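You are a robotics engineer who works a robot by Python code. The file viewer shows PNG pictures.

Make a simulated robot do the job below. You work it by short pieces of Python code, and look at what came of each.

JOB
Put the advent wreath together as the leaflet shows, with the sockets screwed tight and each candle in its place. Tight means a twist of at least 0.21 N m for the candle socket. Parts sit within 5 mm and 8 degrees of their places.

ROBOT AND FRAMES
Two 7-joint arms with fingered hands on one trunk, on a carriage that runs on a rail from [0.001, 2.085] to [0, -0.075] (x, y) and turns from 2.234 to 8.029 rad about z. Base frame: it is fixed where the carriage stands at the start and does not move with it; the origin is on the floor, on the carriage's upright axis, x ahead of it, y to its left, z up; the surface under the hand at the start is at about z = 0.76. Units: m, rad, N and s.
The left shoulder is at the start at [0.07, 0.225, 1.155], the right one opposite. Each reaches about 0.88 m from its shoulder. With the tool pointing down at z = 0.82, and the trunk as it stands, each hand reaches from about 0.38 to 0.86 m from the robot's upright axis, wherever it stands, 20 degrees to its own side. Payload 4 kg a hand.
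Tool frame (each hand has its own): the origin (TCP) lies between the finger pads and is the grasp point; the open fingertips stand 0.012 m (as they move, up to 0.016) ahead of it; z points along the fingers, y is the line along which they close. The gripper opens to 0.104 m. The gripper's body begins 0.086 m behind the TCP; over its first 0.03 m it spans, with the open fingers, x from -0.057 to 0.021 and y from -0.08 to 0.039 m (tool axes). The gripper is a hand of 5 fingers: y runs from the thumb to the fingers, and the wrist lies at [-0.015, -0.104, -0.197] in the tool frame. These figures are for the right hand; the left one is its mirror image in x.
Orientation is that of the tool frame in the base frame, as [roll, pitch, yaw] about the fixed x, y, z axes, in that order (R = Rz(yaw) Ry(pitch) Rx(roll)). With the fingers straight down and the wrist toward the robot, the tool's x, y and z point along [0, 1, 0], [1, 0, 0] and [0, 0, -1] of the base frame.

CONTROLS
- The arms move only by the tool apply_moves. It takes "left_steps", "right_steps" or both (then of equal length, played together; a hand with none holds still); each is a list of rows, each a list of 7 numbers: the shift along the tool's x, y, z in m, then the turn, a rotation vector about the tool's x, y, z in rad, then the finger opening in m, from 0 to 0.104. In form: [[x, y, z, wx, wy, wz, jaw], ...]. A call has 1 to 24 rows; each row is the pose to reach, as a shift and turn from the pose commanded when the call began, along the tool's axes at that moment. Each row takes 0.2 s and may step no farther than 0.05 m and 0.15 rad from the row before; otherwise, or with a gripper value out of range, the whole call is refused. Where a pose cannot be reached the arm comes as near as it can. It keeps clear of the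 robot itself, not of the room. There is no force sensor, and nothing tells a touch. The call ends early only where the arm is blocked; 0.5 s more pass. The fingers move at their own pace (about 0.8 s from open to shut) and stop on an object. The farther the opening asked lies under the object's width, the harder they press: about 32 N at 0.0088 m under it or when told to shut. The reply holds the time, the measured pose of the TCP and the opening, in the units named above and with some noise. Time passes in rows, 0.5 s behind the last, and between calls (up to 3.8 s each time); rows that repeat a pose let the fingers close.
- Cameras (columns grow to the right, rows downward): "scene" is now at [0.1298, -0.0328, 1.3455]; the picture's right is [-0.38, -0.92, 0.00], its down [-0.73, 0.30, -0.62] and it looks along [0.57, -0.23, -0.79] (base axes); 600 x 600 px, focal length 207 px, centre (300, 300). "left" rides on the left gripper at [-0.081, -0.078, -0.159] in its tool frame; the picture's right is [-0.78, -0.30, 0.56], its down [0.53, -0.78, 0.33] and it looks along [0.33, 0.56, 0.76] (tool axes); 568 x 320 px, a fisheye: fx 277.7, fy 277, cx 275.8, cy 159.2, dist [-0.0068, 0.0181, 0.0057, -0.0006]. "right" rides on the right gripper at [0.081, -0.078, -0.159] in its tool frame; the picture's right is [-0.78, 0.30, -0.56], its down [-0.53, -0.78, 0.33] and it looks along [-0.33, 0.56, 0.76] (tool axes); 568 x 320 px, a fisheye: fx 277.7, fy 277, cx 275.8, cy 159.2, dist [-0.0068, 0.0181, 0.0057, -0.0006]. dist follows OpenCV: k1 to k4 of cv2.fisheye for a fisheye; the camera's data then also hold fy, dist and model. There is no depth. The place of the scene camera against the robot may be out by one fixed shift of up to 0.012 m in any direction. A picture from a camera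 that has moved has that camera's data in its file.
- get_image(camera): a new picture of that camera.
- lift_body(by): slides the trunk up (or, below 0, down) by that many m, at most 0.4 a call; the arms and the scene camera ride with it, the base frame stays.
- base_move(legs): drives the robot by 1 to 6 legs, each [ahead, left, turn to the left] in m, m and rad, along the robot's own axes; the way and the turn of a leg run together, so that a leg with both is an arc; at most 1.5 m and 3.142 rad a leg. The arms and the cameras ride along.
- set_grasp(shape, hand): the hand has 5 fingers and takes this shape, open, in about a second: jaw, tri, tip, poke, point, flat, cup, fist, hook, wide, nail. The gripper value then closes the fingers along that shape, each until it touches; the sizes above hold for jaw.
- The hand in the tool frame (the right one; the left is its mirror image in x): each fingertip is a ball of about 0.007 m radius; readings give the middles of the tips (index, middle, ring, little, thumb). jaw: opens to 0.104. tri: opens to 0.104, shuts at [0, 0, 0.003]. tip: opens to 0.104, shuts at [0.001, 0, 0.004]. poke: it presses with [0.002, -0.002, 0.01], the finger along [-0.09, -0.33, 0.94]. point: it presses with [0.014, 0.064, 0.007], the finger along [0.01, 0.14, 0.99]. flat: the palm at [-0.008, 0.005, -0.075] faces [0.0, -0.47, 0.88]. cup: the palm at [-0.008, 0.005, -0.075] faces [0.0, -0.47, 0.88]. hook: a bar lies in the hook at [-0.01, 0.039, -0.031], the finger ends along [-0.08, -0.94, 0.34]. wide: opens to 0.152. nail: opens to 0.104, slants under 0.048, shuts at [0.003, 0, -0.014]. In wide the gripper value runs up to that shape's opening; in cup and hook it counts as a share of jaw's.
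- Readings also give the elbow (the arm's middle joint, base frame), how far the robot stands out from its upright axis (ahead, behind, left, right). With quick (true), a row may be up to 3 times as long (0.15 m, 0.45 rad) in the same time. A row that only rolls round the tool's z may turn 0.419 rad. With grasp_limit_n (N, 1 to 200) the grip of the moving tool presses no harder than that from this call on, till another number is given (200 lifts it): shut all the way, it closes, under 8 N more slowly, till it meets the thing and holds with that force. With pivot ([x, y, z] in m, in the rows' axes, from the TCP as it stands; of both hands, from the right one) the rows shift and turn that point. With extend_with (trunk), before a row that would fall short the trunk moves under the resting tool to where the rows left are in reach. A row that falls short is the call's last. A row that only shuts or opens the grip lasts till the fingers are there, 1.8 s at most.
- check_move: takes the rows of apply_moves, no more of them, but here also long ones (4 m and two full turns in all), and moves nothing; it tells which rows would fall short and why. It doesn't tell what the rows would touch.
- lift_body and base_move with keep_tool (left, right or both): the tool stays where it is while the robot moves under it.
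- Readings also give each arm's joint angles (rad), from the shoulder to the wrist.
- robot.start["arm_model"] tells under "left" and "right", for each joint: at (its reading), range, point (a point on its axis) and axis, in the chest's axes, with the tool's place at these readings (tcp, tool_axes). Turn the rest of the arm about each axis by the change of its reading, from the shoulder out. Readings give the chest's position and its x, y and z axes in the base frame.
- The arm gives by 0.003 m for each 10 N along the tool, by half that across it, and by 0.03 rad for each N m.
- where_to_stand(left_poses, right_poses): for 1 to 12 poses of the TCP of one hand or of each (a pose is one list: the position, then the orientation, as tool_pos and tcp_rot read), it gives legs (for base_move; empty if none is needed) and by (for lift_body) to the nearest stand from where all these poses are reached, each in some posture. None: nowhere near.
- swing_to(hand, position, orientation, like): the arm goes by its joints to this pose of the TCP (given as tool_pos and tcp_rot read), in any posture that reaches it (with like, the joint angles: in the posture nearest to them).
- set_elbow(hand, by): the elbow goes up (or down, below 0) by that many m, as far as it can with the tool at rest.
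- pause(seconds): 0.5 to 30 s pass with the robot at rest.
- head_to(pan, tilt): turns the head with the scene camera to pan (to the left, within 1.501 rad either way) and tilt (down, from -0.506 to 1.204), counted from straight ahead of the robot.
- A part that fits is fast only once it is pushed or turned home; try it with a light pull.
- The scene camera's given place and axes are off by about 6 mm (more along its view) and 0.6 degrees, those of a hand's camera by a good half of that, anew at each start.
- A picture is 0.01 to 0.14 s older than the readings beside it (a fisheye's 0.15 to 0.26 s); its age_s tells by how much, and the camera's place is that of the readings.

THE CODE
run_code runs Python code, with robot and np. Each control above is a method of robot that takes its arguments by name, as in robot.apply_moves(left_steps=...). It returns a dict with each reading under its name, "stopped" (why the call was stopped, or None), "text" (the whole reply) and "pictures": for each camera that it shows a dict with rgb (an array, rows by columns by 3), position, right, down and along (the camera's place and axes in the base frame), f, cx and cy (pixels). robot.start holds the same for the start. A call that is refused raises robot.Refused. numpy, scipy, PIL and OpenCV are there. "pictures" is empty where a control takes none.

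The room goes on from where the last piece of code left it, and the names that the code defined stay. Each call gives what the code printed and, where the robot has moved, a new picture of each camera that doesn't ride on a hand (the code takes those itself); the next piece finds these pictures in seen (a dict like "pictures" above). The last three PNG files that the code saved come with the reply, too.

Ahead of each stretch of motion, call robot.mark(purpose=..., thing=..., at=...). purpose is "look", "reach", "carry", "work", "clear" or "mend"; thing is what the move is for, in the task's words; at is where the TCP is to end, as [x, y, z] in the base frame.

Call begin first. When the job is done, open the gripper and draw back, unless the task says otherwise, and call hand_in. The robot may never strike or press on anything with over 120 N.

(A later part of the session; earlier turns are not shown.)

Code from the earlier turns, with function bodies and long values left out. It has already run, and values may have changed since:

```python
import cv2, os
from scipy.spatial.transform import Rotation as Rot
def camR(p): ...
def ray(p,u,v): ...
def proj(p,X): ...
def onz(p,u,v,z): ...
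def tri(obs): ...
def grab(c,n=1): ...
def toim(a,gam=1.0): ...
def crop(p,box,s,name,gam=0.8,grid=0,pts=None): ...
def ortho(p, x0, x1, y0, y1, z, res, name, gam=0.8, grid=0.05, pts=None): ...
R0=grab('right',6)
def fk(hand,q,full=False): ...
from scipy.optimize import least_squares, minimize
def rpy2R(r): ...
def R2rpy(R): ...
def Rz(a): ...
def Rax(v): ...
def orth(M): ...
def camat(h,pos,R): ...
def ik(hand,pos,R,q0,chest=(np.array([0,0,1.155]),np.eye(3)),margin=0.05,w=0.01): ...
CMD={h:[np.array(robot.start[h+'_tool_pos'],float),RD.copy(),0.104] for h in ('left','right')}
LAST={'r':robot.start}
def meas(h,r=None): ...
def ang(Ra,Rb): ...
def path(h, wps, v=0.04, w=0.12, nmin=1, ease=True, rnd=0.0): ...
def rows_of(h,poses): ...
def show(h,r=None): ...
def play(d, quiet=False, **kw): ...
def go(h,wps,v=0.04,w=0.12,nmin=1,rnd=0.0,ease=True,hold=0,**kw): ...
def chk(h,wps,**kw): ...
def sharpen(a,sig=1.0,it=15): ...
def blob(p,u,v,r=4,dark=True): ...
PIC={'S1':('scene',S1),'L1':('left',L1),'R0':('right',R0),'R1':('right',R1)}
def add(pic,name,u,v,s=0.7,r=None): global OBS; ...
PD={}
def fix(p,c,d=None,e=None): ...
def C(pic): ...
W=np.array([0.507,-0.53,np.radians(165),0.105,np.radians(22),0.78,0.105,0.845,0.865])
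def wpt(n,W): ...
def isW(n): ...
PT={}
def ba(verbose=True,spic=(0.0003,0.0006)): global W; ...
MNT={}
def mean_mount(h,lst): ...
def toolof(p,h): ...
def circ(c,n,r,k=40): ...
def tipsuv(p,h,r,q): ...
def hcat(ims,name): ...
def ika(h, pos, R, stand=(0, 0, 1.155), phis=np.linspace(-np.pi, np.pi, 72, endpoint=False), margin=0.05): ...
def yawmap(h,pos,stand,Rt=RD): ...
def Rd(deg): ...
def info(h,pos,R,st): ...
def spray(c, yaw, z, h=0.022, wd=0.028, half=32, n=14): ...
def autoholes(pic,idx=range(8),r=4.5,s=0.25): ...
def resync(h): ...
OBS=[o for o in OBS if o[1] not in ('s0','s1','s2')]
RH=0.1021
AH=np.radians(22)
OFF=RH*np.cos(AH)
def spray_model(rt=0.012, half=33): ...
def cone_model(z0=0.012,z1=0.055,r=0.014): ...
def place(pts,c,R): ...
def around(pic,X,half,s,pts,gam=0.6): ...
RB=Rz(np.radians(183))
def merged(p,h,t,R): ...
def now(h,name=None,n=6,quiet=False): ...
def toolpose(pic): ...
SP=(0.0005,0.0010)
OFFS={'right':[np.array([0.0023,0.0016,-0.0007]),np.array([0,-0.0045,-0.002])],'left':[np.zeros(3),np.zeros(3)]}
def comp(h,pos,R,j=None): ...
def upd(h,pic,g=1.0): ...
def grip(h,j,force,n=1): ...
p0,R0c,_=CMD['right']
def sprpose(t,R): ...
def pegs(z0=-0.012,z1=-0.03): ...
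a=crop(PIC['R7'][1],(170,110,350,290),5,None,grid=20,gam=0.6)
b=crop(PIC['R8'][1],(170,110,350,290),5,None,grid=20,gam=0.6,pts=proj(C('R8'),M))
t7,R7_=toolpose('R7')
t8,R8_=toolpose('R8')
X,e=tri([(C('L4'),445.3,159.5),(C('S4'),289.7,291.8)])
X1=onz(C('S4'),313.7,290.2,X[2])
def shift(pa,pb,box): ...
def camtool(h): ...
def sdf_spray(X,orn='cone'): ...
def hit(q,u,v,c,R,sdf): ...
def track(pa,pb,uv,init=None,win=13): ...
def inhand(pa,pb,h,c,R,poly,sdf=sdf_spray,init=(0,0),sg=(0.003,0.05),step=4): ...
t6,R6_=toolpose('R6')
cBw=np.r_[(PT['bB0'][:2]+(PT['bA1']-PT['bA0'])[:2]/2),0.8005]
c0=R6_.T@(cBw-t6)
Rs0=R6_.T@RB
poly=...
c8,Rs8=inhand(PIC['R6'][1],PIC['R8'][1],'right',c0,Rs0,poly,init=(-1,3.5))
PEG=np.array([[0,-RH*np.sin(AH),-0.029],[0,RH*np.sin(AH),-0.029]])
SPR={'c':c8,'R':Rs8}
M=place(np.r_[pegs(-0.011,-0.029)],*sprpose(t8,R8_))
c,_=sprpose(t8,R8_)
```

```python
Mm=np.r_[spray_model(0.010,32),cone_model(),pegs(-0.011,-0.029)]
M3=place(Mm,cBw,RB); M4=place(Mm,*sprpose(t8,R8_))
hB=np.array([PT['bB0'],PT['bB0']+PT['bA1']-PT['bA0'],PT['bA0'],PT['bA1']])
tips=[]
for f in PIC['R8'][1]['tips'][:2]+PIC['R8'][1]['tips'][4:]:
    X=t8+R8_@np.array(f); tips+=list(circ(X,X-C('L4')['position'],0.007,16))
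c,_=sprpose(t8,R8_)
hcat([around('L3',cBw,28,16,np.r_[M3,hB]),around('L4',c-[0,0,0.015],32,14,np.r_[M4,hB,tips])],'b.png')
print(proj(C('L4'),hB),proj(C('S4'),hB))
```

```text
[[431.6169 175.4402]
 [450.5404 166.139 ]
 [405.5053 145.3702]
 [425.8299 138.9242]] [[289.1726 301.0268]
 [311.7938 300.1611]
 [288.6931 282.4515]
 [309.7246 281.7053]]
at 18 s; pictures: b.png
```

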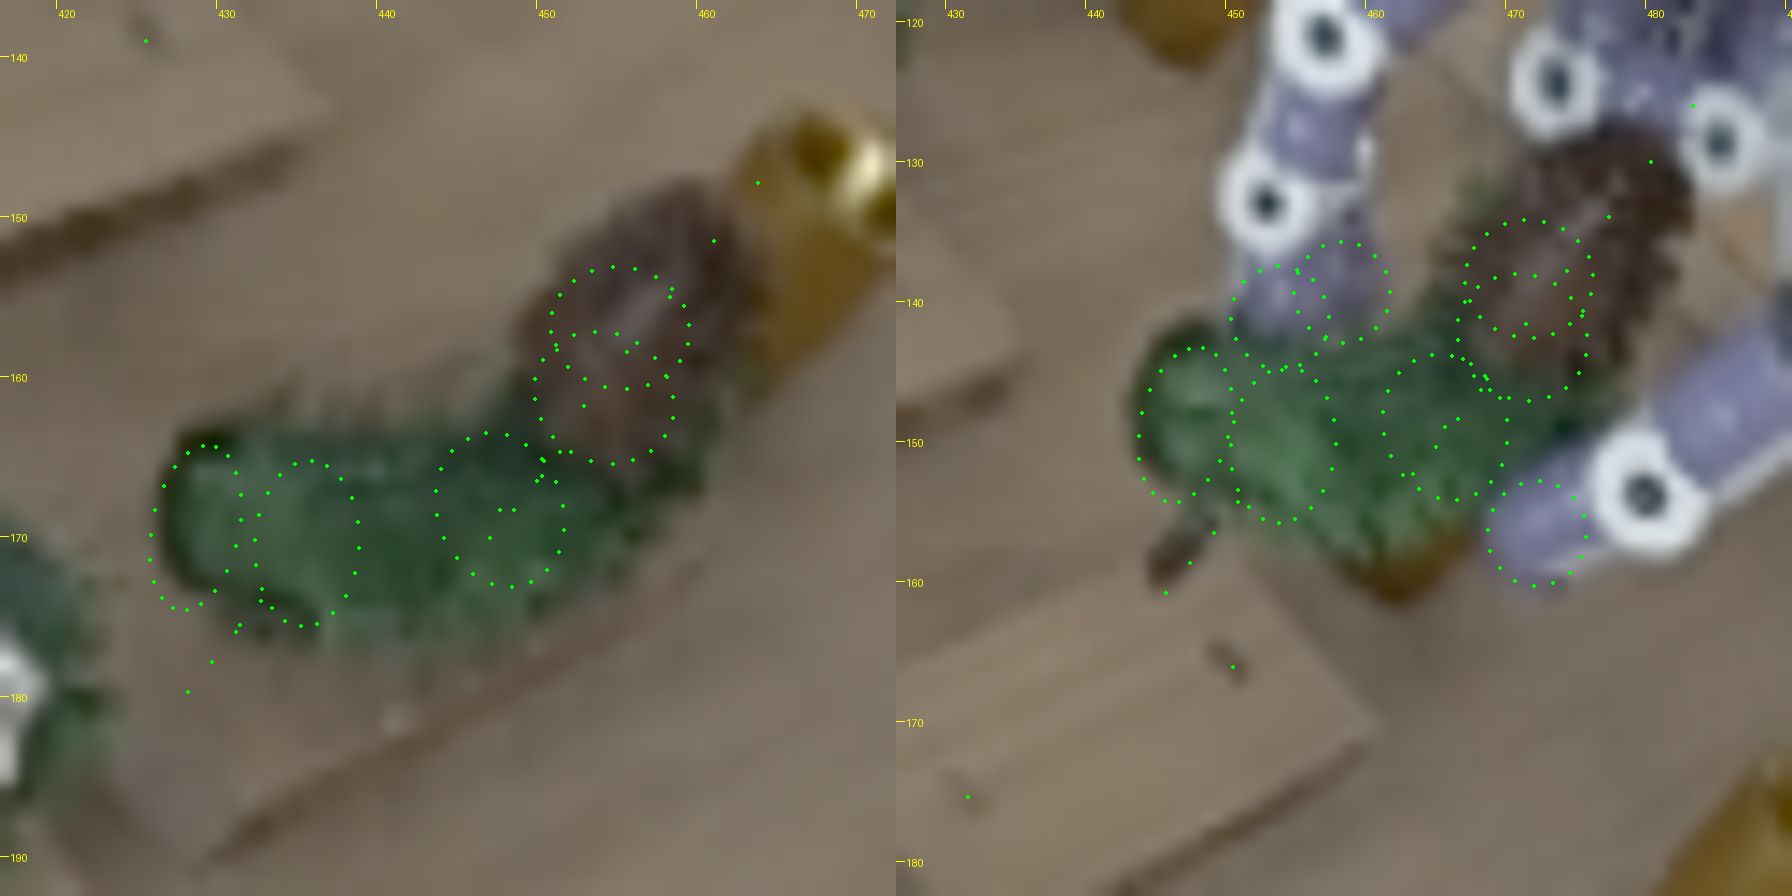

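```python
SPR={'c':c8+[-0.0003,0.0011,0],'R':Rs8}
ZAX=0.0165
def slot(k):  # k: 0 left,1 front,2 right,3 back -> seated spray pose
    a=wpt('h%d'%(2*k),W); b=wpt('h%d'%(2*k+1),W); return (a+b)/2+[0,0,ZAX],Rz(W[2]+(k-1)*np.pi/2)
def toolfor(c,R,S=None):
    S=S or SPR; Rt=R@S['R'].T; return c-Rt@S['c'],Rt
tg,Rg=toolfor(*slot(2)); print(tg,np.degrees(R2rpy(Rg)))
OFFS['right']=[np.array([0.0017,0.0015,-0.0002]),np.array([0.001,-0.006,0.0005])]
wps=[comp('right',(0.545,-0.04,0.93),Rd(8)),comp('right',(0.49,-0.58,0.93),Rd(70)),comp('right',tg+[0,0,0.115],Rg),comp('right',tg+[0,0,0.06],Rg)]
chk('right',wps,rnd=1.0)
go('right',wps,rnd=1.0)
now('right','R9')
crop(PIC['R9'][1],(100,20,400,320),5,'a.png',grid=20,gam=0.55,pts=proj(C('R9'),[wpt(n,W) for n in ['h%d'%i for i in range(8)]+['p0','p1','p2','p3','pc']]))
```

```text
[ 0.4773 -0.6156  0.8026] [-179.484     0.5031  165.8011]
every row is in reach
right fingertips at the last pose, as now bent (base frame): [[0.472, -0.591, 0.857], [0.49, -0.595, 0.857], [0.498, -0.625, 0.927], [0.509, -0.63, 0.931], [0.469, -0.637, 0.858]]
right t 22.5 pos [ 0.4765 -0.6168  0.8607] err mm [ 0.9  0.3 -2.1] rot err [ 0.002  0.001 -0.002] gap 0.0305 q [1.51, 1.745, -1.97, 0.754, 2.499, -1.562, -2.082] stopped None
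right R9 tool [ 0.4762 -0.6156  0.8605] err mm [ 0.6  1.5 -2.3] rot [ 0.0019  0.001  -0.0025]
at 22 s; pictures: scene, a.png
```

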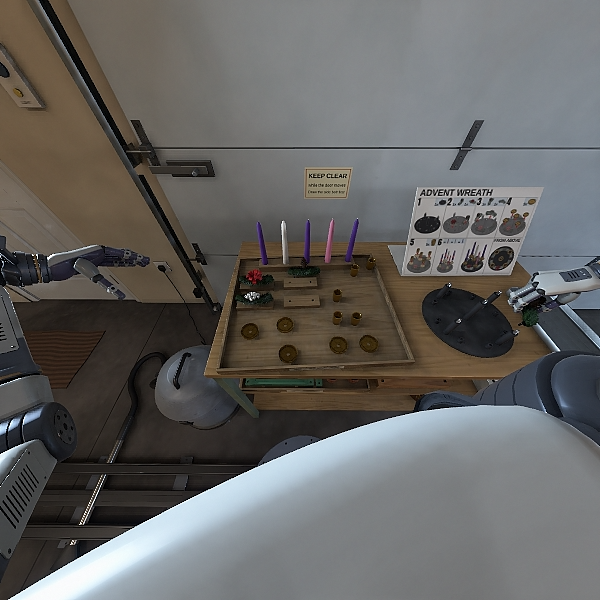

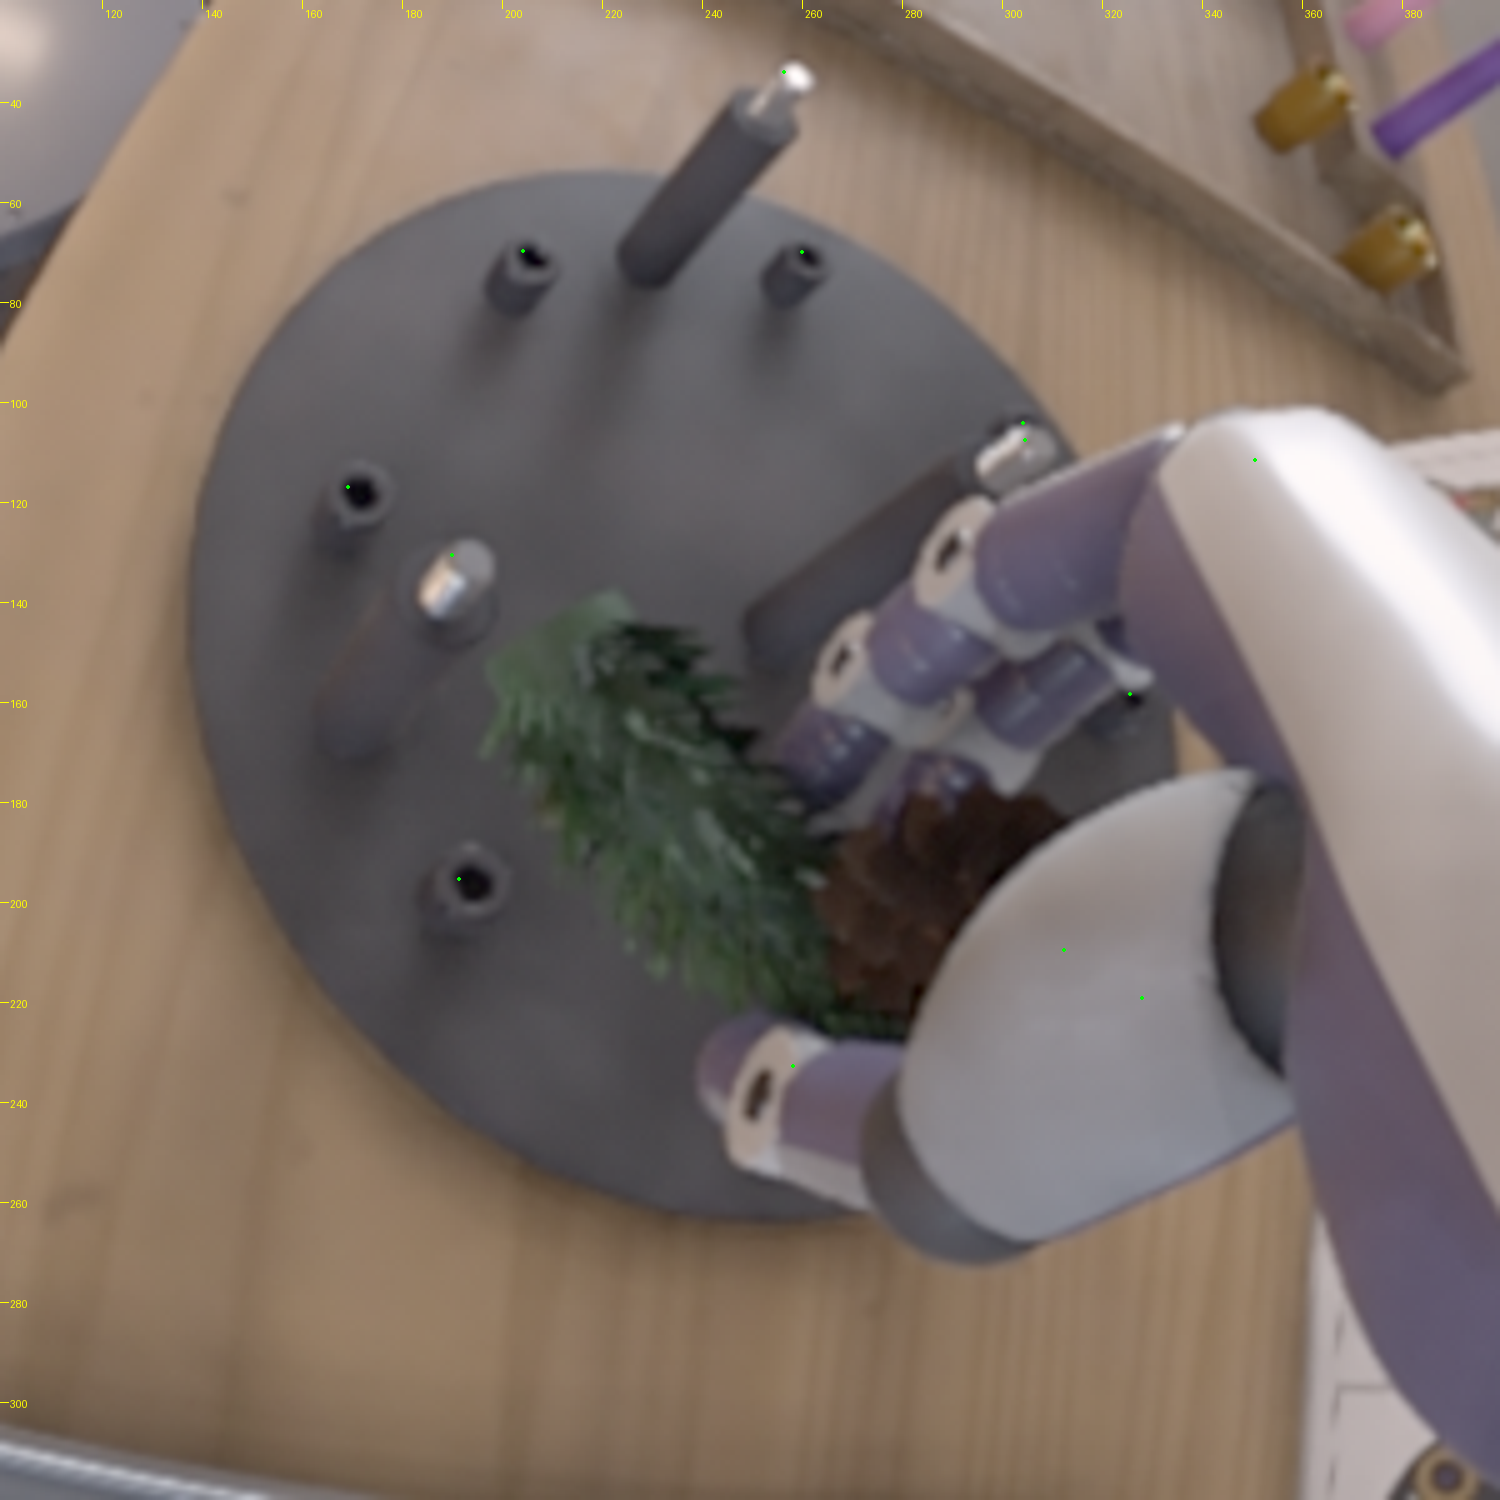

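```python
for n,uv,r_ in [('h4',(194.3,196),5.5),('h3',(171.5,118),4.5),('h2',(206.2,70.7),3.5),('h1',(261,71.3),3.2)]: add('R9',n,*uv,0.3,r=r_)
add('R9','h7',326,159,0.7); add('R9','p2',193.8,132.2,0.5); add('R9','p1',258.6,34.8,0.6); add('R9','pc',306.6,109,0.8)
OBS=[o for o in OBS if not(o[0]=='R8' and o[1]=='d1')]
ba(1,SP); print({k:(v*1000).round(1) for k,v in PD.items() if k[0]=='R'})
def redoB():
    t6,R6_=toolpose('R6'); cBw=np.r_[(PT['bB0'][:2]+(PT['bA1']-PT['bA0'])[:2]/2),PT['bB0'][2]+0.0165]
    c0=R6_.T@(cBw-t6); Rs0=R6_.T@RB
    c8,Rs8=inhand(PIC['R6'][1],PIC['R8'][1],'right',c0,Rs0,poly,init=(-1,3.5))
    print('pegs',place(PEG,c8,Rs8)); return c8,Rs8
c8,Rs8=redoB(); SPR={'c':c8+[-0.0003,0.0011,0],'R':Rs8}
for box in [(203,150,222,172),(218,172,240,195),(238,190,262,210),(270,190,285,212)]: print(shift(PIC['R8'][1],PIC['R9'][1],box))
t9,R9_=toolpose('R9'); t8,R8_=toolpose('R8')
print('hole in tool at R8',R8_.T@(PT['bB0']-t8),' at R9',R9_.T@(wpt('h4',W)-t9))
tg,Rg=toolfor(*slot(2)); print(tg,t9,Rot.from_matrix(Rg@R9_.T).as_rotvec())
upd('right','R9')
M4=place(Mm,*sprpose(t8,R8_)); c,_=sprpose(t8,R8_)
hB=np.array([PT['bB0'],PT['bB0']+PT['bA1']-PT['bA0'],PT['bA0'],PT['bA1']])
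hcat([around('L4',c-[0,0,0.015],32,14,np.r_[M4,hB]),around('S4',c-[0,0,0.02],20,22,np.r_[M4[-8:],hB])],'b.png')
```

```text
cost 58.9 nobs 151
scene [ -0.6   4.3   5.4  -2.1  -8.3 -11.7] sd [3.  3.  1.6 4.1 3.8 2. ]
left [-0.   3.2  2.6 -0.8  2.   5.3] sd [1.2 1.4 1.3 2.4 2.1 2. ]
right [ 5.3  1.  -1.8 -5.4  3.3 -4.8] sd [0.7 0.9 0.9 1.7 1.7 1.2]
W [ 0.5047 -0.5178  2.8998  0.1021  0.3844  0.7831  0.1021  0.8422  0.8637] deg [166.1445  22.0216] sd [0.6 0.6 1.6 0.2 0.9 1.1 0.3 1.1 1.1]
big []
{'R0': array([ 0.2,  0. ,  0. , -0. ,  0.1,  0.5]), 'R1': array([-0.7,  0. , -0.6, -0.2, -1.6,  0.2]), 'R2': array([ 0.3,  0.4,  0.2, -0.5,  0.4, -0.6]), 'R3': array([ 0.5, -0.2,  0.5,  0.6,  0.7, -0.5]), 'R4': array([-0. ,  0.3,  0.1, -0.1, -0. , -0.6]), 'R5': array([ 1.3,  0.3,  0.1, -0.5,  1.1,  0.2]), 'R6': array([-0. , -0.6,  0. ,  0.4, -0. ,  0.1]), 'R7': array([-0.2, -0.4, -0. ,  0.3, -0.2,  0.1]), 'R8': array([-0.7,  0.2, -0.1, -0.2, -0.7, -0.1]), 'R9': array([-0.2, -0.2, -0.4,  0. ,  0.1,  0.4])}
n 91 rms px 0.35 dt mm [ 0.1 -2.7 -0.3] drot deg [-0.7  0.5 -0.5] sd [0.1 0.3 0.5] [0.4 0.4 0.3]
pegs [[ 0.038   0.0055  0.0309]
 [-0.0385  0.0059  0.0316]]
[ 0.25 -1.24  0.42]
[0.22 0.34 0.26]
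[-4.51 -5.15  0.29]
[ 0.19 -1.04  0.46]
hole in tool at R8 [0.0383 0.0094 0.0795]  at R9 [0.0338 0.0077 0.0774]
[ 0.4797 -0.6157  0.8019] [ 0.4758 -0.6156  0.8607] [-0.0026 -0.0071  0.0043]
offs [ 0.2  1.5 -2.1] [ 0.0021  0.0011 -0.0028]
at 22 s; pictures: b.png
```

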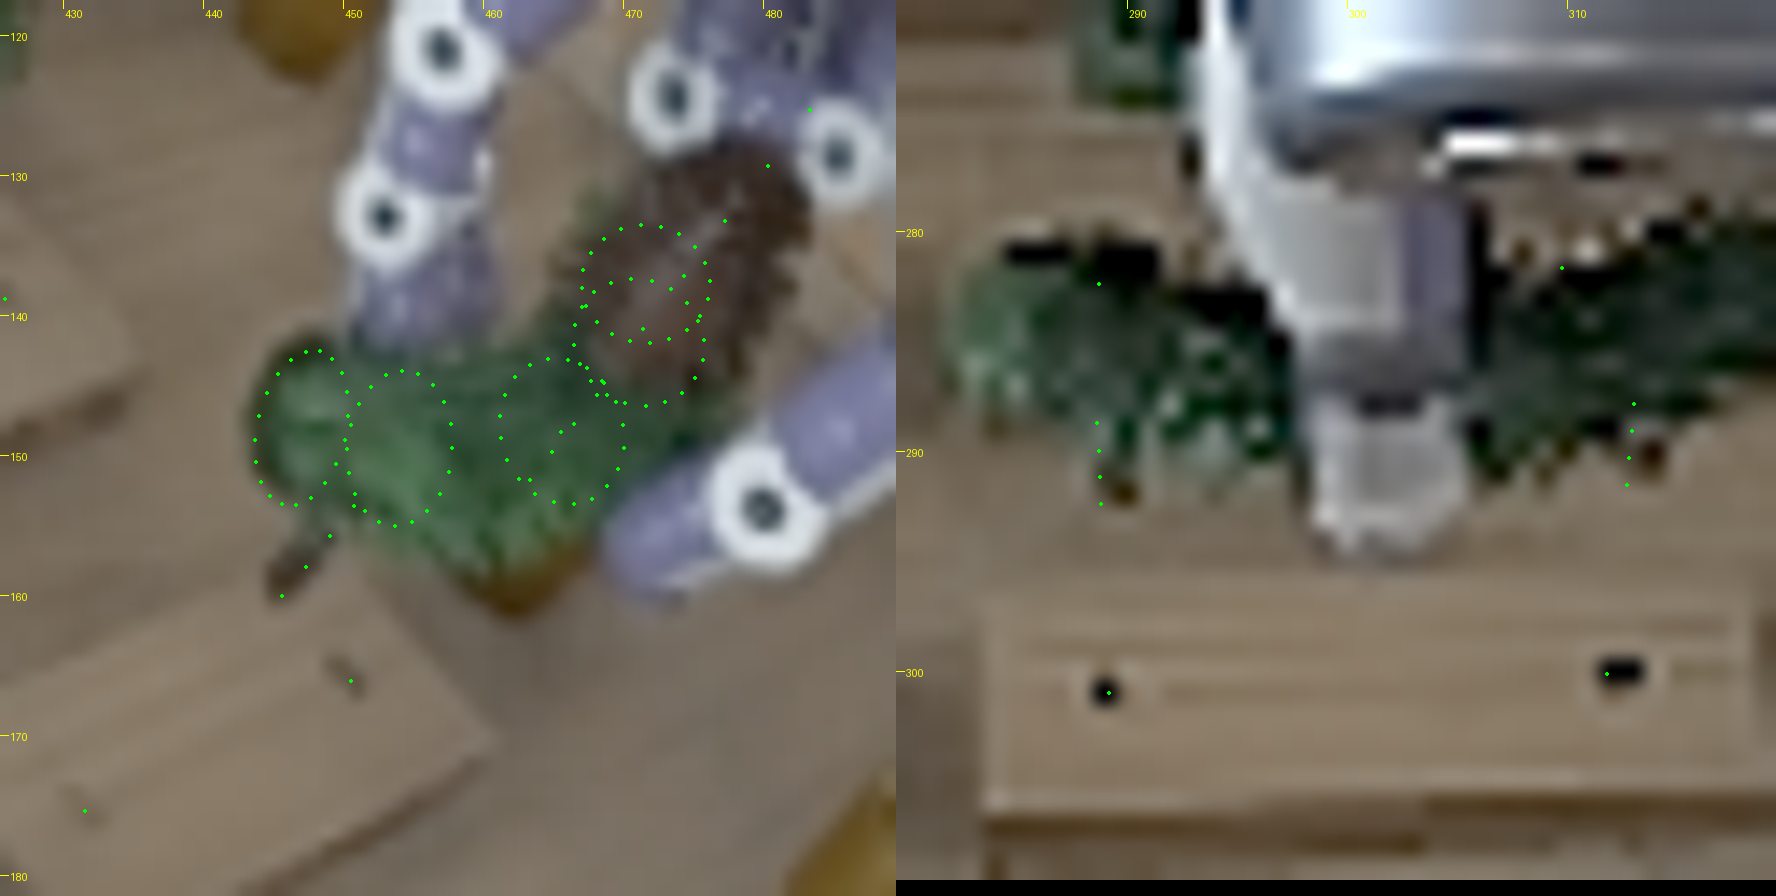

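```python
q=camtool('right')
pg=np.concatenate([circ(SPR['c']+SPR['R']@np.array([0,-RH*np.sin(AH),z]),SPR['R'][:,2],0.0025,16) for z in (-0.029,)])
now('right','R9b',n=16)
def satur(p,k=2.2):
    a=np.asarray(p['rgb'],float); m=a.mean(2,keepdims=True); o=dict(p); o['rgb']=m+(a-m)*k; return o
hcat([crop(satur(PIC['R9b'][1]),(190,160,230,200),20,None,grid=5,gam=0.55,pts=proj(q,pg)),crop(satur(PIC['R8'][1]),(190,160,230,200),20,None,grid=5,gam=0.55,pts=proj(q,pg))],'a.png')
print(shift(PIC['R9'][1],PIC['R9b'][1],(150,40,280,130)))
r=robot.get_image(camera='right'); print(r['text'],r['taken'])
```

```text
right R9b tool [ 0.4762 -0.6156  0.8605] err mm [ 0.6  1.5 -2.3] rot [ 0.0019  0.001  -0.0025]
[-0.  0.  1.]
taken
at 22 s; pictures: a.png
```

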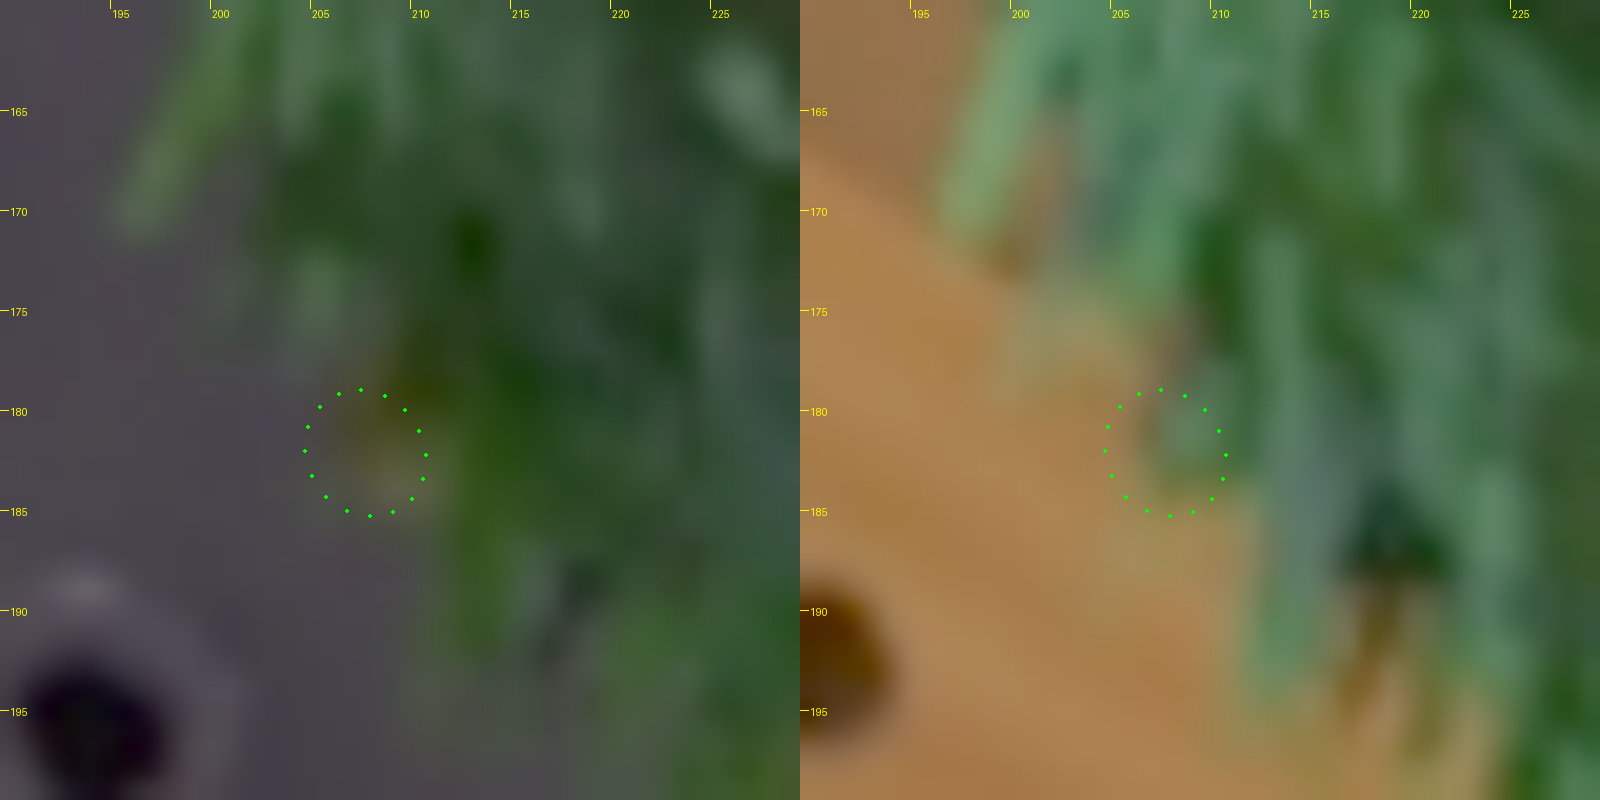

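```python
SPR['c']=SPR['c']+[-0.0006,0.0006,0]
del PIC['R9b']
tg,Rg=toolfor(*slot(2))
go('right',[comp('right',tg+[0,0,0.030],Rg),comp('right',tg+[0,0,0.018],Rg)],v=0.015)
now('right','R10')
WP=lambda: [wpt(n,W) for n in ['h%d'%i for i in range(8)]+['p0','p1','p2','p3','pc']]
crop(PIC['R10'][1],(100,0,380,280),5,'a.png',grid=20,gam=0.55,pts=proj(C('R10'),WP()))
```

```text
right t 24.0 pos [ 0.4785 -0.6147  0.821 ] err mm [-0.2  3.  -1. ] rot err [ 0.003  0.002 -0.009] gap 0.0299 q [1.492, 1.656, -2.241, 0.672, 2.758, -1.487, -2.22] stopped None
right R10 tool [ 0.4784 -0.6149  0.8205] err mm [-0.3  2.8 -1.5] rot [ 0.0029  0.0012 -0.008 ]
at 24 s; pictures: scene, a.png
```

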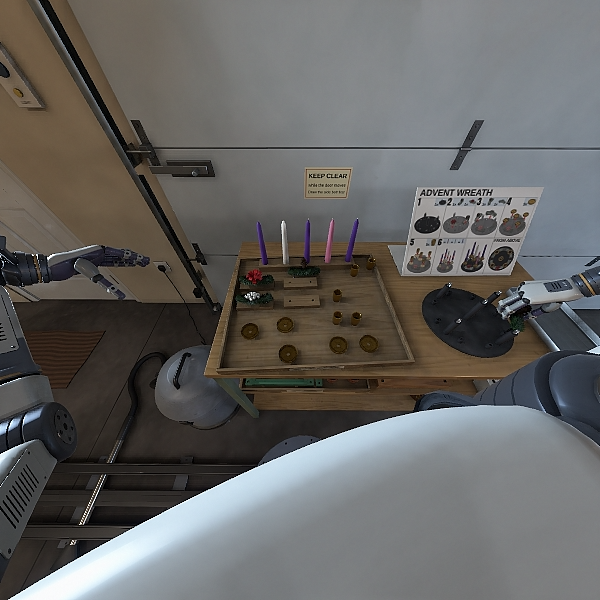

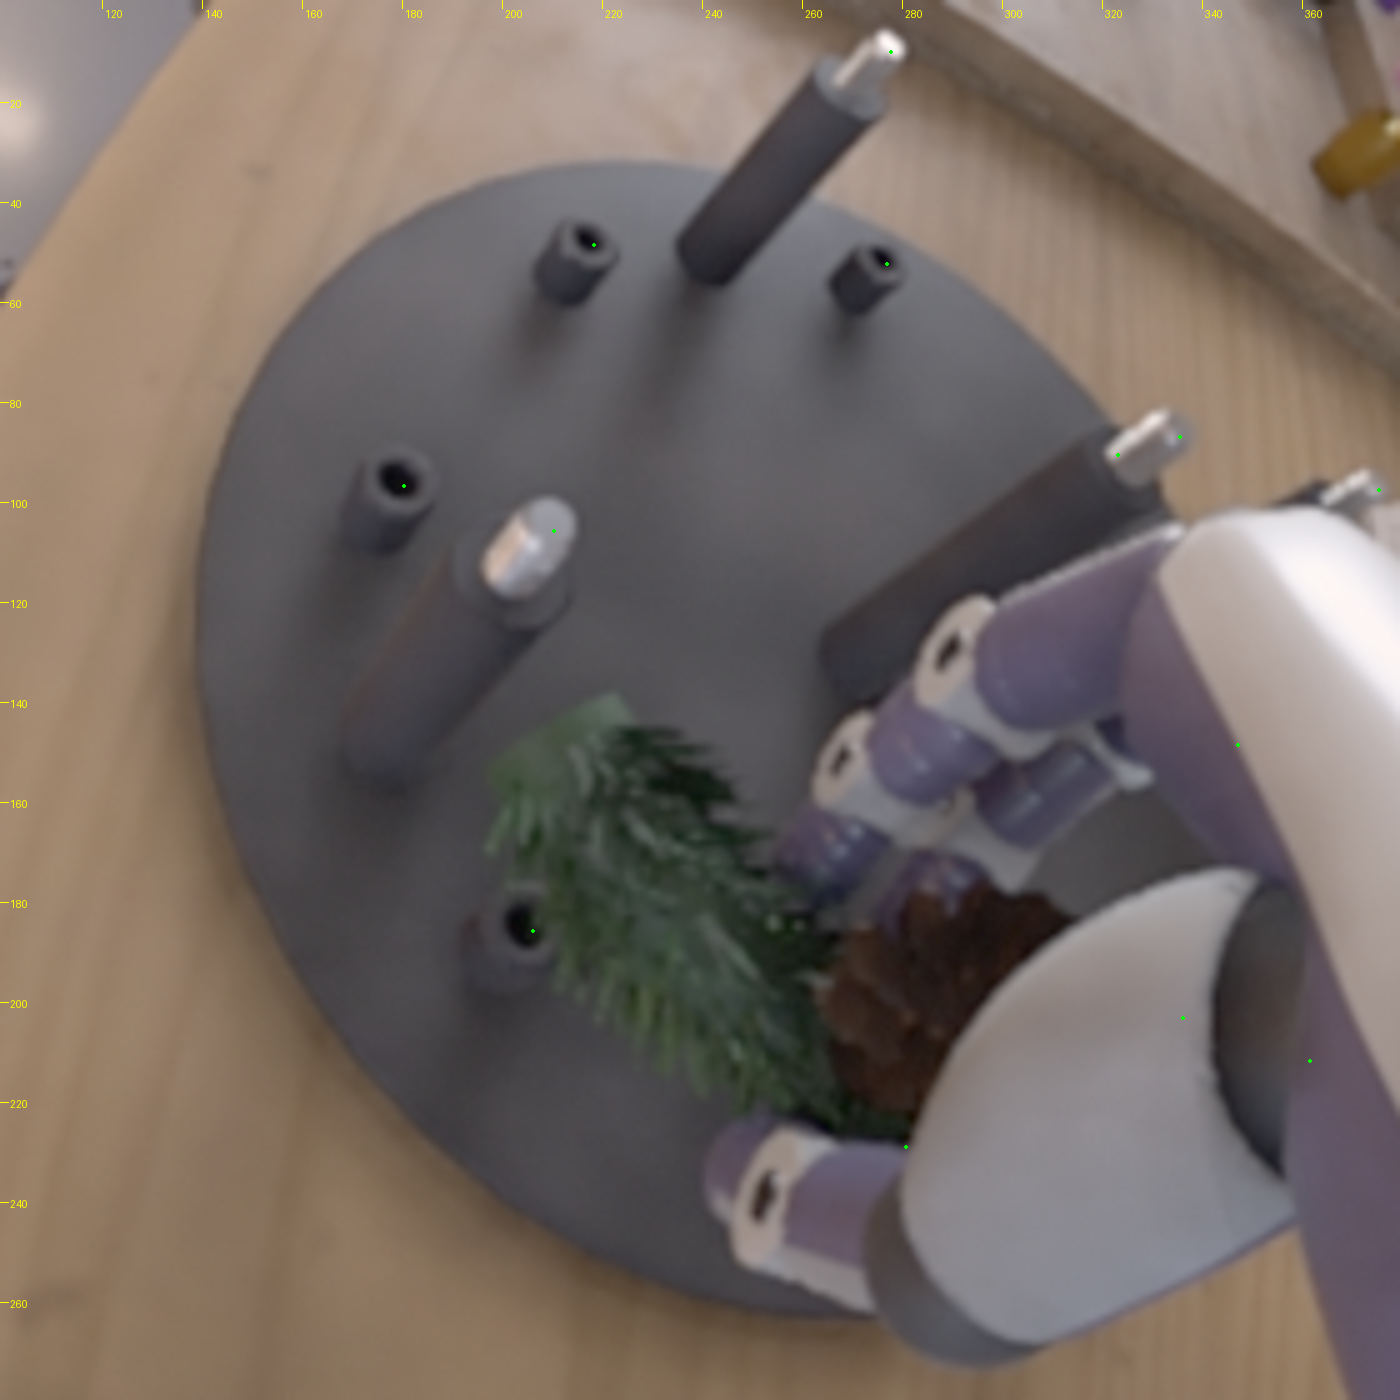

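```python
for n,uv,r_ in [('h3',(179.3,95.3),5.5),('h2',(217,47.5),3.8),('h1',(276,51),3.3)]: add('R10',n,*uv,0.3,r=r_)
add('R10','h4',204.7,184.6,0.5); add('R10','p2',209.3,104.6,0.5); add('R10','p1',277,8.6,0.6); add('R10','pc',334.3,85.8,0.8)
SP=(0.0006,0.0012)
ba(1,SP)
def report(pic,k):
    t,R=toolpose(pic); c,Rs=sprpose(t,R); pg=place(PEG,c,Rs); hs=np.array([wpt('h%d'%(2*k),W),wpt('h%d'%(2*k+1),W)])
    print('peg - hole (mm)',((pg-hs)*1000).round(1).tolist(),'tilt',Rs[:,2])
report('R10',2); upd('right','R10')
tg,Rg=toolfor(*slot(2)); print(tg)
chk('right',[comp('right',tg+[0,0,0.012],Rg),comp('right',tg+[0,0,-0.008],Rg)],v=0.004)
```

```text
cost 55.6 nobs 158
scene [ -0.5   4.2   5.2  -2.6  -7.9 -11.6] sd [3.  3.  1.7 4.2 3.9 2.1]
left [ 0.2  3.2  2.6 -1.3  2.3  5.3] sd [1.3 1.5 1.3 2.5 2.2 2.1]
right [ 5.4  1.2 -1.9 -6.   3.  -4.8] sd [0.7 0.9 1.  1.6 1.7 1.2]
W [ 0.5042 -0.518   2.8998  0.1021  0.3843  0.7832  0.102   0.8424  0.8637] deg [166.1489  22.0173] sd [0.5 0.6 1.6 0.2 0.8 1.2 0.3 1.1 1.2]
big []
peg - hole (mm) [[0.7, 1.4, 6.0], [0.5, 1.0, 6.0]] tilt [-0.0004 -0.0004  1.    ]
offs [ 0.3  2.5 -1.5] [ 0.0025  0.0006 -0.0086]
[ 0.4784 -0.6163  0.802 ]
every row is in reach
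right fingertips at the last pose, as now bent (base frame): [[0.475, -0.592, 0.79], [0.492, -0.597, 0.791], [0.501, -0.626, 0.86], [0.512, -0.63, 0.865], [0.472, -0.639, 0.792]]
at 24 s; pictures: scene
```

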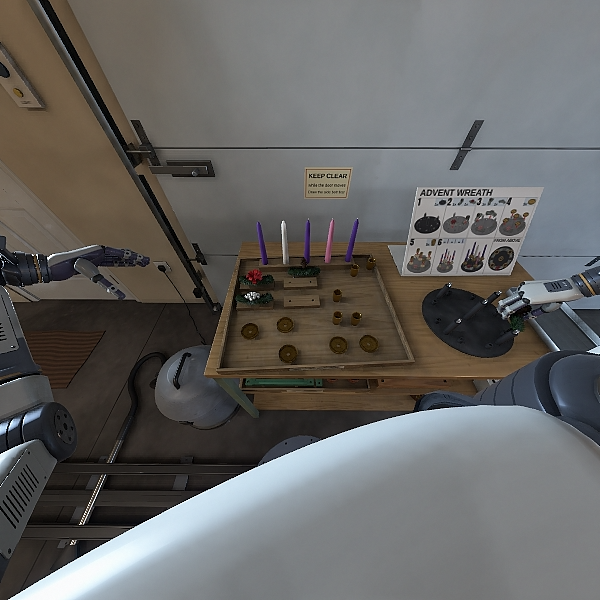

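```python
go('right',[comp('right',tg+[0,0,0.015],Rg),comp('right',tg+[0,0,0.007],Rg)],v=0.003,ease=False)
now('right','R11')
def loc(pic,sg=(0.0007,0.0014),v=True):
    h,p=PIC[pic]; ob=[o for o in OBS if o[0]==pic and (isW(o[1]) or o[1] in PT)]
    X=np.array([wpt(o[1],W) if isW(o[1]) else PT[o[1]] for o in ob]); uv=np.array([o[2:4] for o in ob]); s=np.array([o[4] for o in ob])[:,None]
    f=lambda e: np.r_[((proj(fix(p,h,e=e),X)-uv)/s).ravel(),e[:3]/sg[0],e[3:]/sg[1]]
    r=least_squares(f,np.zeros(6),x_scale=0.001,loss='soft_l1',f_scale=2); PD[pic]=r.x
    if v: print(pic,'PD',(r.x*1000).round(1),'res',(proj(C(pic),X)-uv).round(1).tolist())
def findholes(pic,idx,s=0.3):
    q=C(pic)
    for i in idx:
        X=wpt('h%d'%i,W); u,v=proj(q,X); r=0.0047*277/np.linalg.norm(X-q['position'])
        add(pic,'h%d'%i,u,v,s,r=max(r,3.0))
findholes('R11',[1,2,3]); loc('R11'); report('R11',2)
BOX=[(203,150,222,172),(218,172,240,195),(238,190,262,210),(270,190,285,212)]
for box in BOX: print(shift(PIC['R10'][1],PIC['R11'][1],box))
hcat([crop(PIC[k][1],(150,80,310,240),5,None,grid=20,gam=0.55,pts=proj(C(k),WP())) for k in ('R10','R11')],'a.png')
```

```text
right t 25.2 pos [ 0.4786 -0.6162  0.8095] err mm [ 0.4  2.6 -1. ] rot err [ 0.003 -0.    -0.004] gap 0.0299 q [1.459, 1.611, -2.334, 0.628, 2.88, -1.485, -2.281] stopped None
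right R11 tool [ 0.4779 -0.6154  0.8103] err mm [-0.3  3.4 -0.2] rot [ 0.0041 -0.0008 -0.0041]
R11 PD [ 0.2  1.3  0.3 -0.9  0.3 -0.4] res [[0.1, -0.1], [-0.2, 0.1], [0.1, 0.1]]
peg - hole (mm) [[0.3, -0.4, -4.8], [0.3, -0.1, -4.7]] tilt [-0.002  -0.0008  1.    ]
[0.02 0.04 0.91]
[ 0.01 -0.03  0.81]
[ 0.01 -0.02  0.91]
[-0.02  0.06  0.92]
at 25 s; pictures: scene, a.png
```

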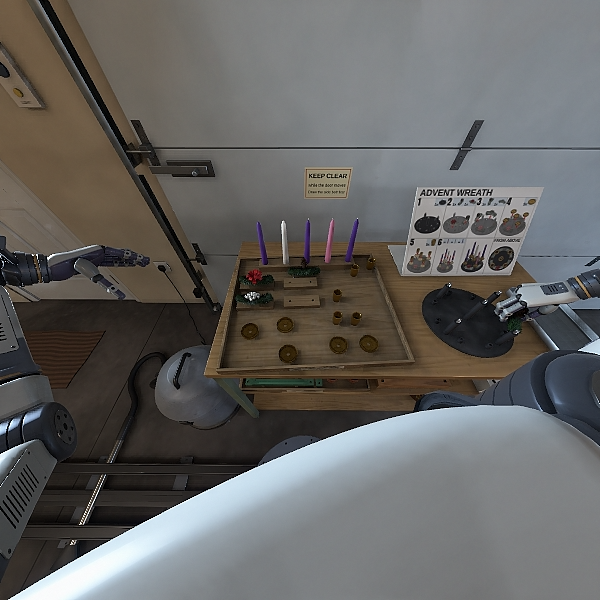

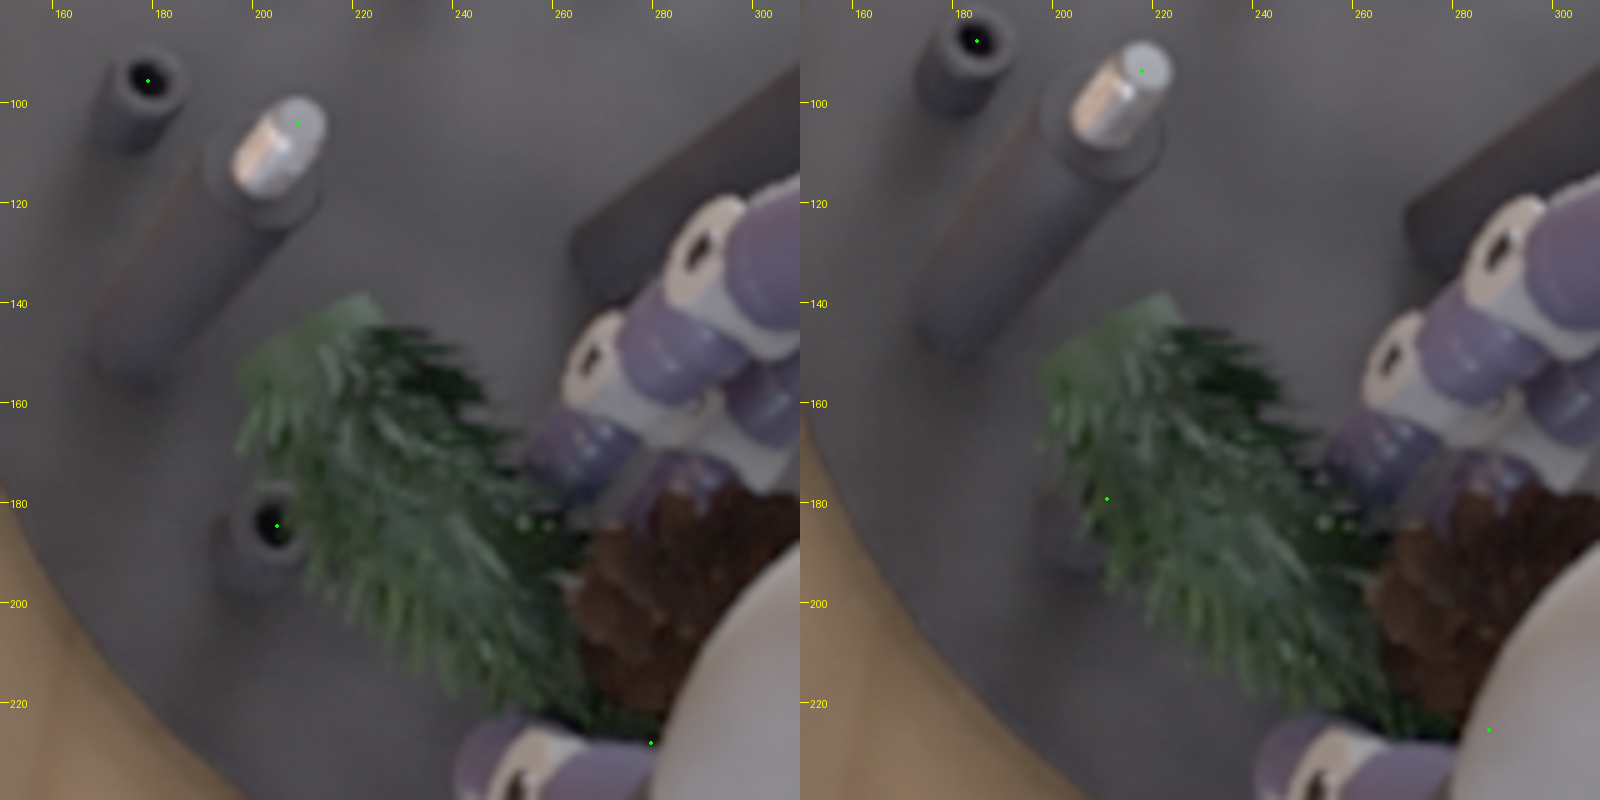

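```python
robot.mark(purpose='work',thing='cone spray, pressed home',at=tg.tolist())
go('right',[comp('right',tg+[0,0,-0.003],Rg)],v=0.003,ease=False)
now('right','R12'); findholes('R12',[1,2,3]); loc('R12'); report('R12',2)
for box in BOX: print(shift(PIC['R10'][1],PIC['R12'][1],box))
print(LAST['r']['right_fingertips'])
hcat([crop(PIC[k][1],(150,80,310,240),5,None,grid=20,gam=0.55,pts=proj(C(k),WP())) for k in ('R11','R12')],'a.png')
```

```text
right t 26.0 pos [ 0.4767 -0.6144  0.8028] err mm [-1.5  4.4  2.3] rot err [ 0.002 -0.001 -0.005] gap 0.0299 q [1.613, 1.616, -2.487, 0.642, 2.873, -1.464, -2.285] stopped None
right R12 tool [ 0.477  -0.6141  0.8022] err mm [-1.1  4.7  1.7] rot [ 0.0009 -0.0019 -0.0048]
R12 PD [ 0.8  0.8 -0.1 -0.6  1.1  0.5] res [[0.3, 0.1], [0.1, -0.1], [-0.1, 0.1]]
peg - hole (mm) [[-0.3, 1.3, -12.1], [-0.3, 1.5, -11.8]] tilt [-0.0035  0.0015  1.    ]
[0.01 0.2  0.86]
[ 0.08 -0.05  0.63]
[0.03 0.01 0.79]
[0.01 0.1  0.85]
[[0.0087, 0.0228, 0.0047], [-0.0087, 0.0231, 0.0029], [-0.0252, -0.0044, -0.0658], [-0.0373, -0.0056, -0.0698], [0.0001, -0.0226, 0.0022]]
at 26 s; pictures: scene, a.png
```

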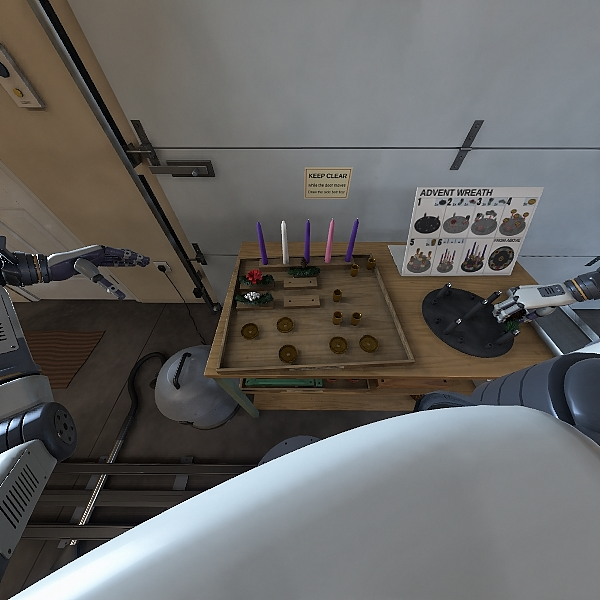

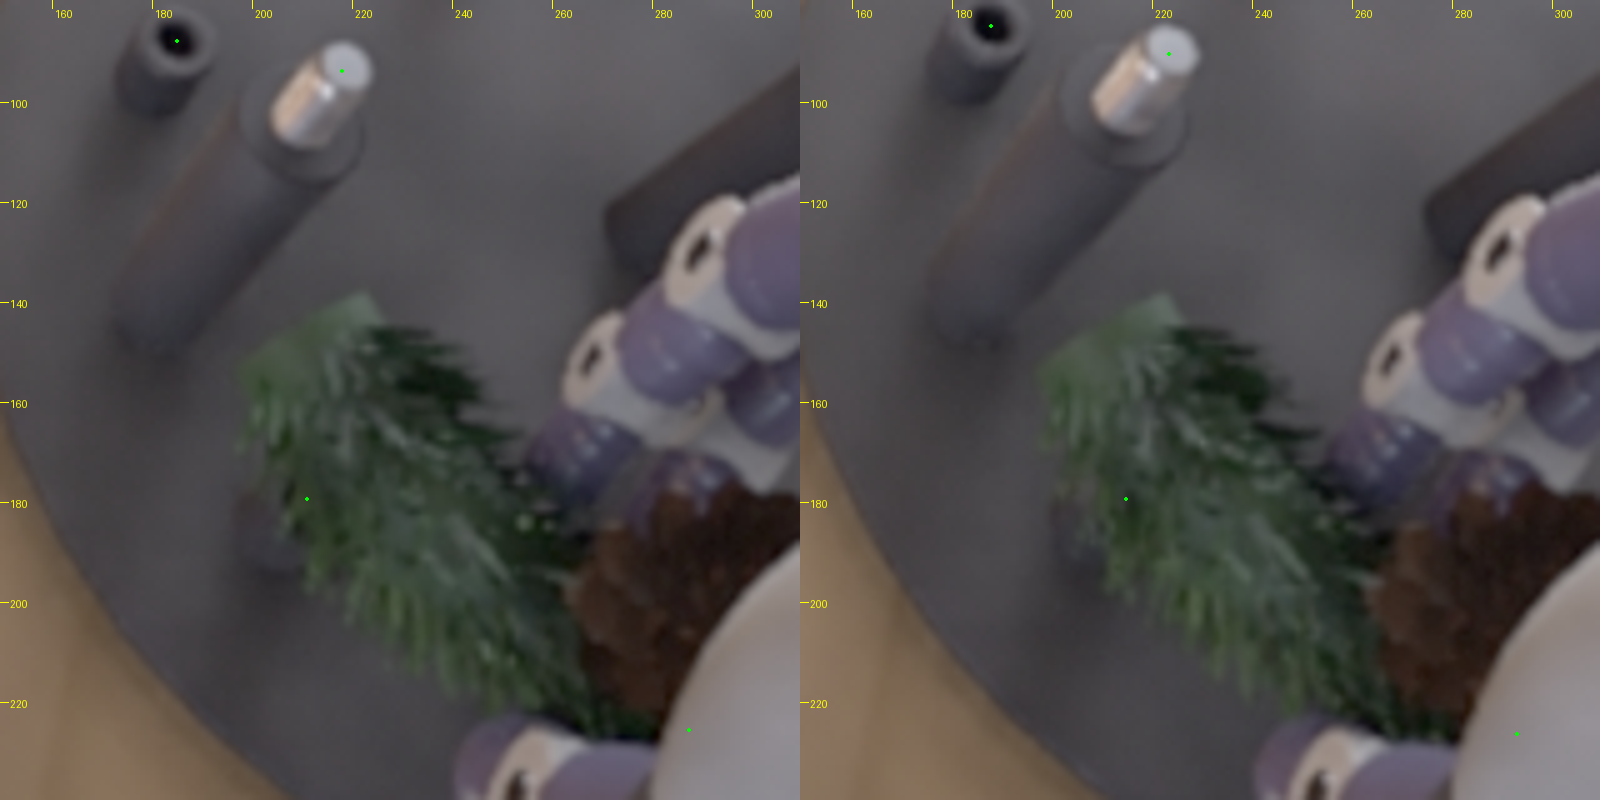

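```python
go('right',[comp('right',tg+[0,0.0008,-0.008],Rg)],v=0.0025,ease=False)
now('right','R13'); findholes('R13',[1,2,3]); loc('R13'); report('R13',2)
for box in BOX: print(shift(PIC['R10'][1],PIC['R13'][1],box))
print('bg',shift(PIC['R12'][1],PIC['R13'][1],(170,30,290,110)))
print(LAST['r']['right_fingertips'])
```

```text
right t 26.9 pos [ 0.4764 -0.6138  0.8018] err mm [-1.8  4.2  6.3] rot err [-0.001 -0.002 -0.01 ] gap 0.0305 q [1.662, 1.616, -2.538, 0.644, 2.875, -1.457, -2.283] stopped None
right R13 tool [ 0.4773 -0.6136  0.8015] err mm [-0.8  4.5  6. ] rot [-0.0023 -0.0023 -0.0089]
R13 PD [-0.   1.1 -0.1 -0.3  0.4 -0.4] res [[0.2, -0.3], [-0.1, 0.2], [-0.0, 0.2]]
peg - hole (mm) [[-0.6, 1.5, -13.4], [-0.7, 1.5, -13.1]] tilt [-0.0035  0.0052  1.    ]
[1.92 0.8  0.68]
[1.75 1.05 0.63]
[1.85 1.14 0.7 ]
[2.21 1.37 0.68]
bg [ 1.32 -0.97  0.89]
[[0.0089, 0.0225, 0.0041], [-0.0087, 0.0231, 0.0029], [-0.0252, -0.0044, -0.0658], [-0.0373, -0.0056, -0.0698], [-0.0005, -0.0225, 0.0014]]
at 27 s; pictures: scene
```

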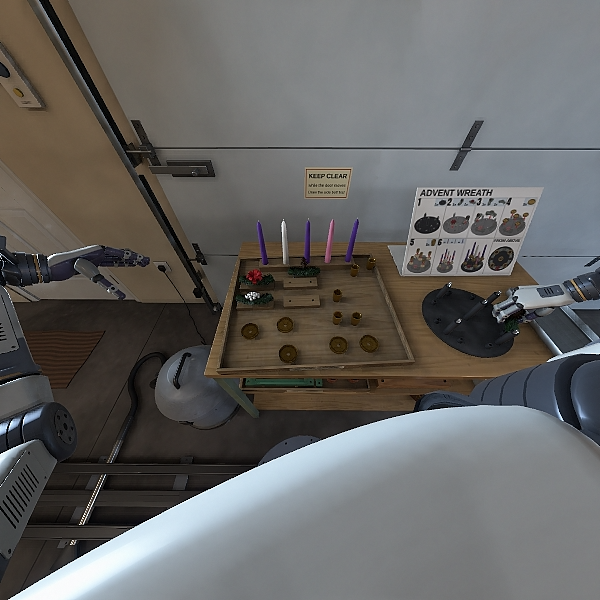

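```python
go('right',[comp('right',tg+[0,0.0005,0.0025],Rg)],v=0.004,ease=False)
now('right','R14'); findholes('R14',[1,2,3]); loc('R14'); report('R14',2)
for box in BOX: print(shift(PIC['R10'][1],PIC['R14'][1],box))
print('bg',shift(PIC['R13'][1],PIC['R14'][1],(170,30,290,110)))
print(LAST['r']['right_fingertips'])
```

```text
right t 27.8 pos [ 0.4769 -0.6157  0.807 ] err mm [-1.3  2.6  1. ] rot err [-0.    -0.002 -0.005] gap 0.0306 q [1.684, 1.644, -2.471, 0.658, 2.784, -1.473, -2.25] stopped None
right R14 tool [ 0.4771 -0.615   0.8075] err mm [-1.1  3.4  1.5] rot [-0.0008 -0.0013 -0.006 ]
R14 PD [-0.3  0.9  0.3 -0.8 -0.2 -0.5] res [[0.0, -0.1], [-0.1, 0.3], [0.0, 0.0]]
peg - hole (mm) [[-1.1, 0.3, -7.9], [-1.1, 0.5, -7.6]] tilt [-0.002   0.0043  1.    ]
[-0.49  2.1   0.6 ]
[-0.33  1.48  0.54]
[-0.2   1.16  0.73]
[0.07 0.7  0.78]
bg [-2.09  3.24  0.89]
[[0.0086, 0.023, 0.0036], [-0.0087, 0.0231, 0.0029], [-0.0252, -0.0044, -0.0658], [-0.0373, -0.0056, -0.0698], [0.0, -0.0232, 0.002]]
at 28 s; pictures: scene
```

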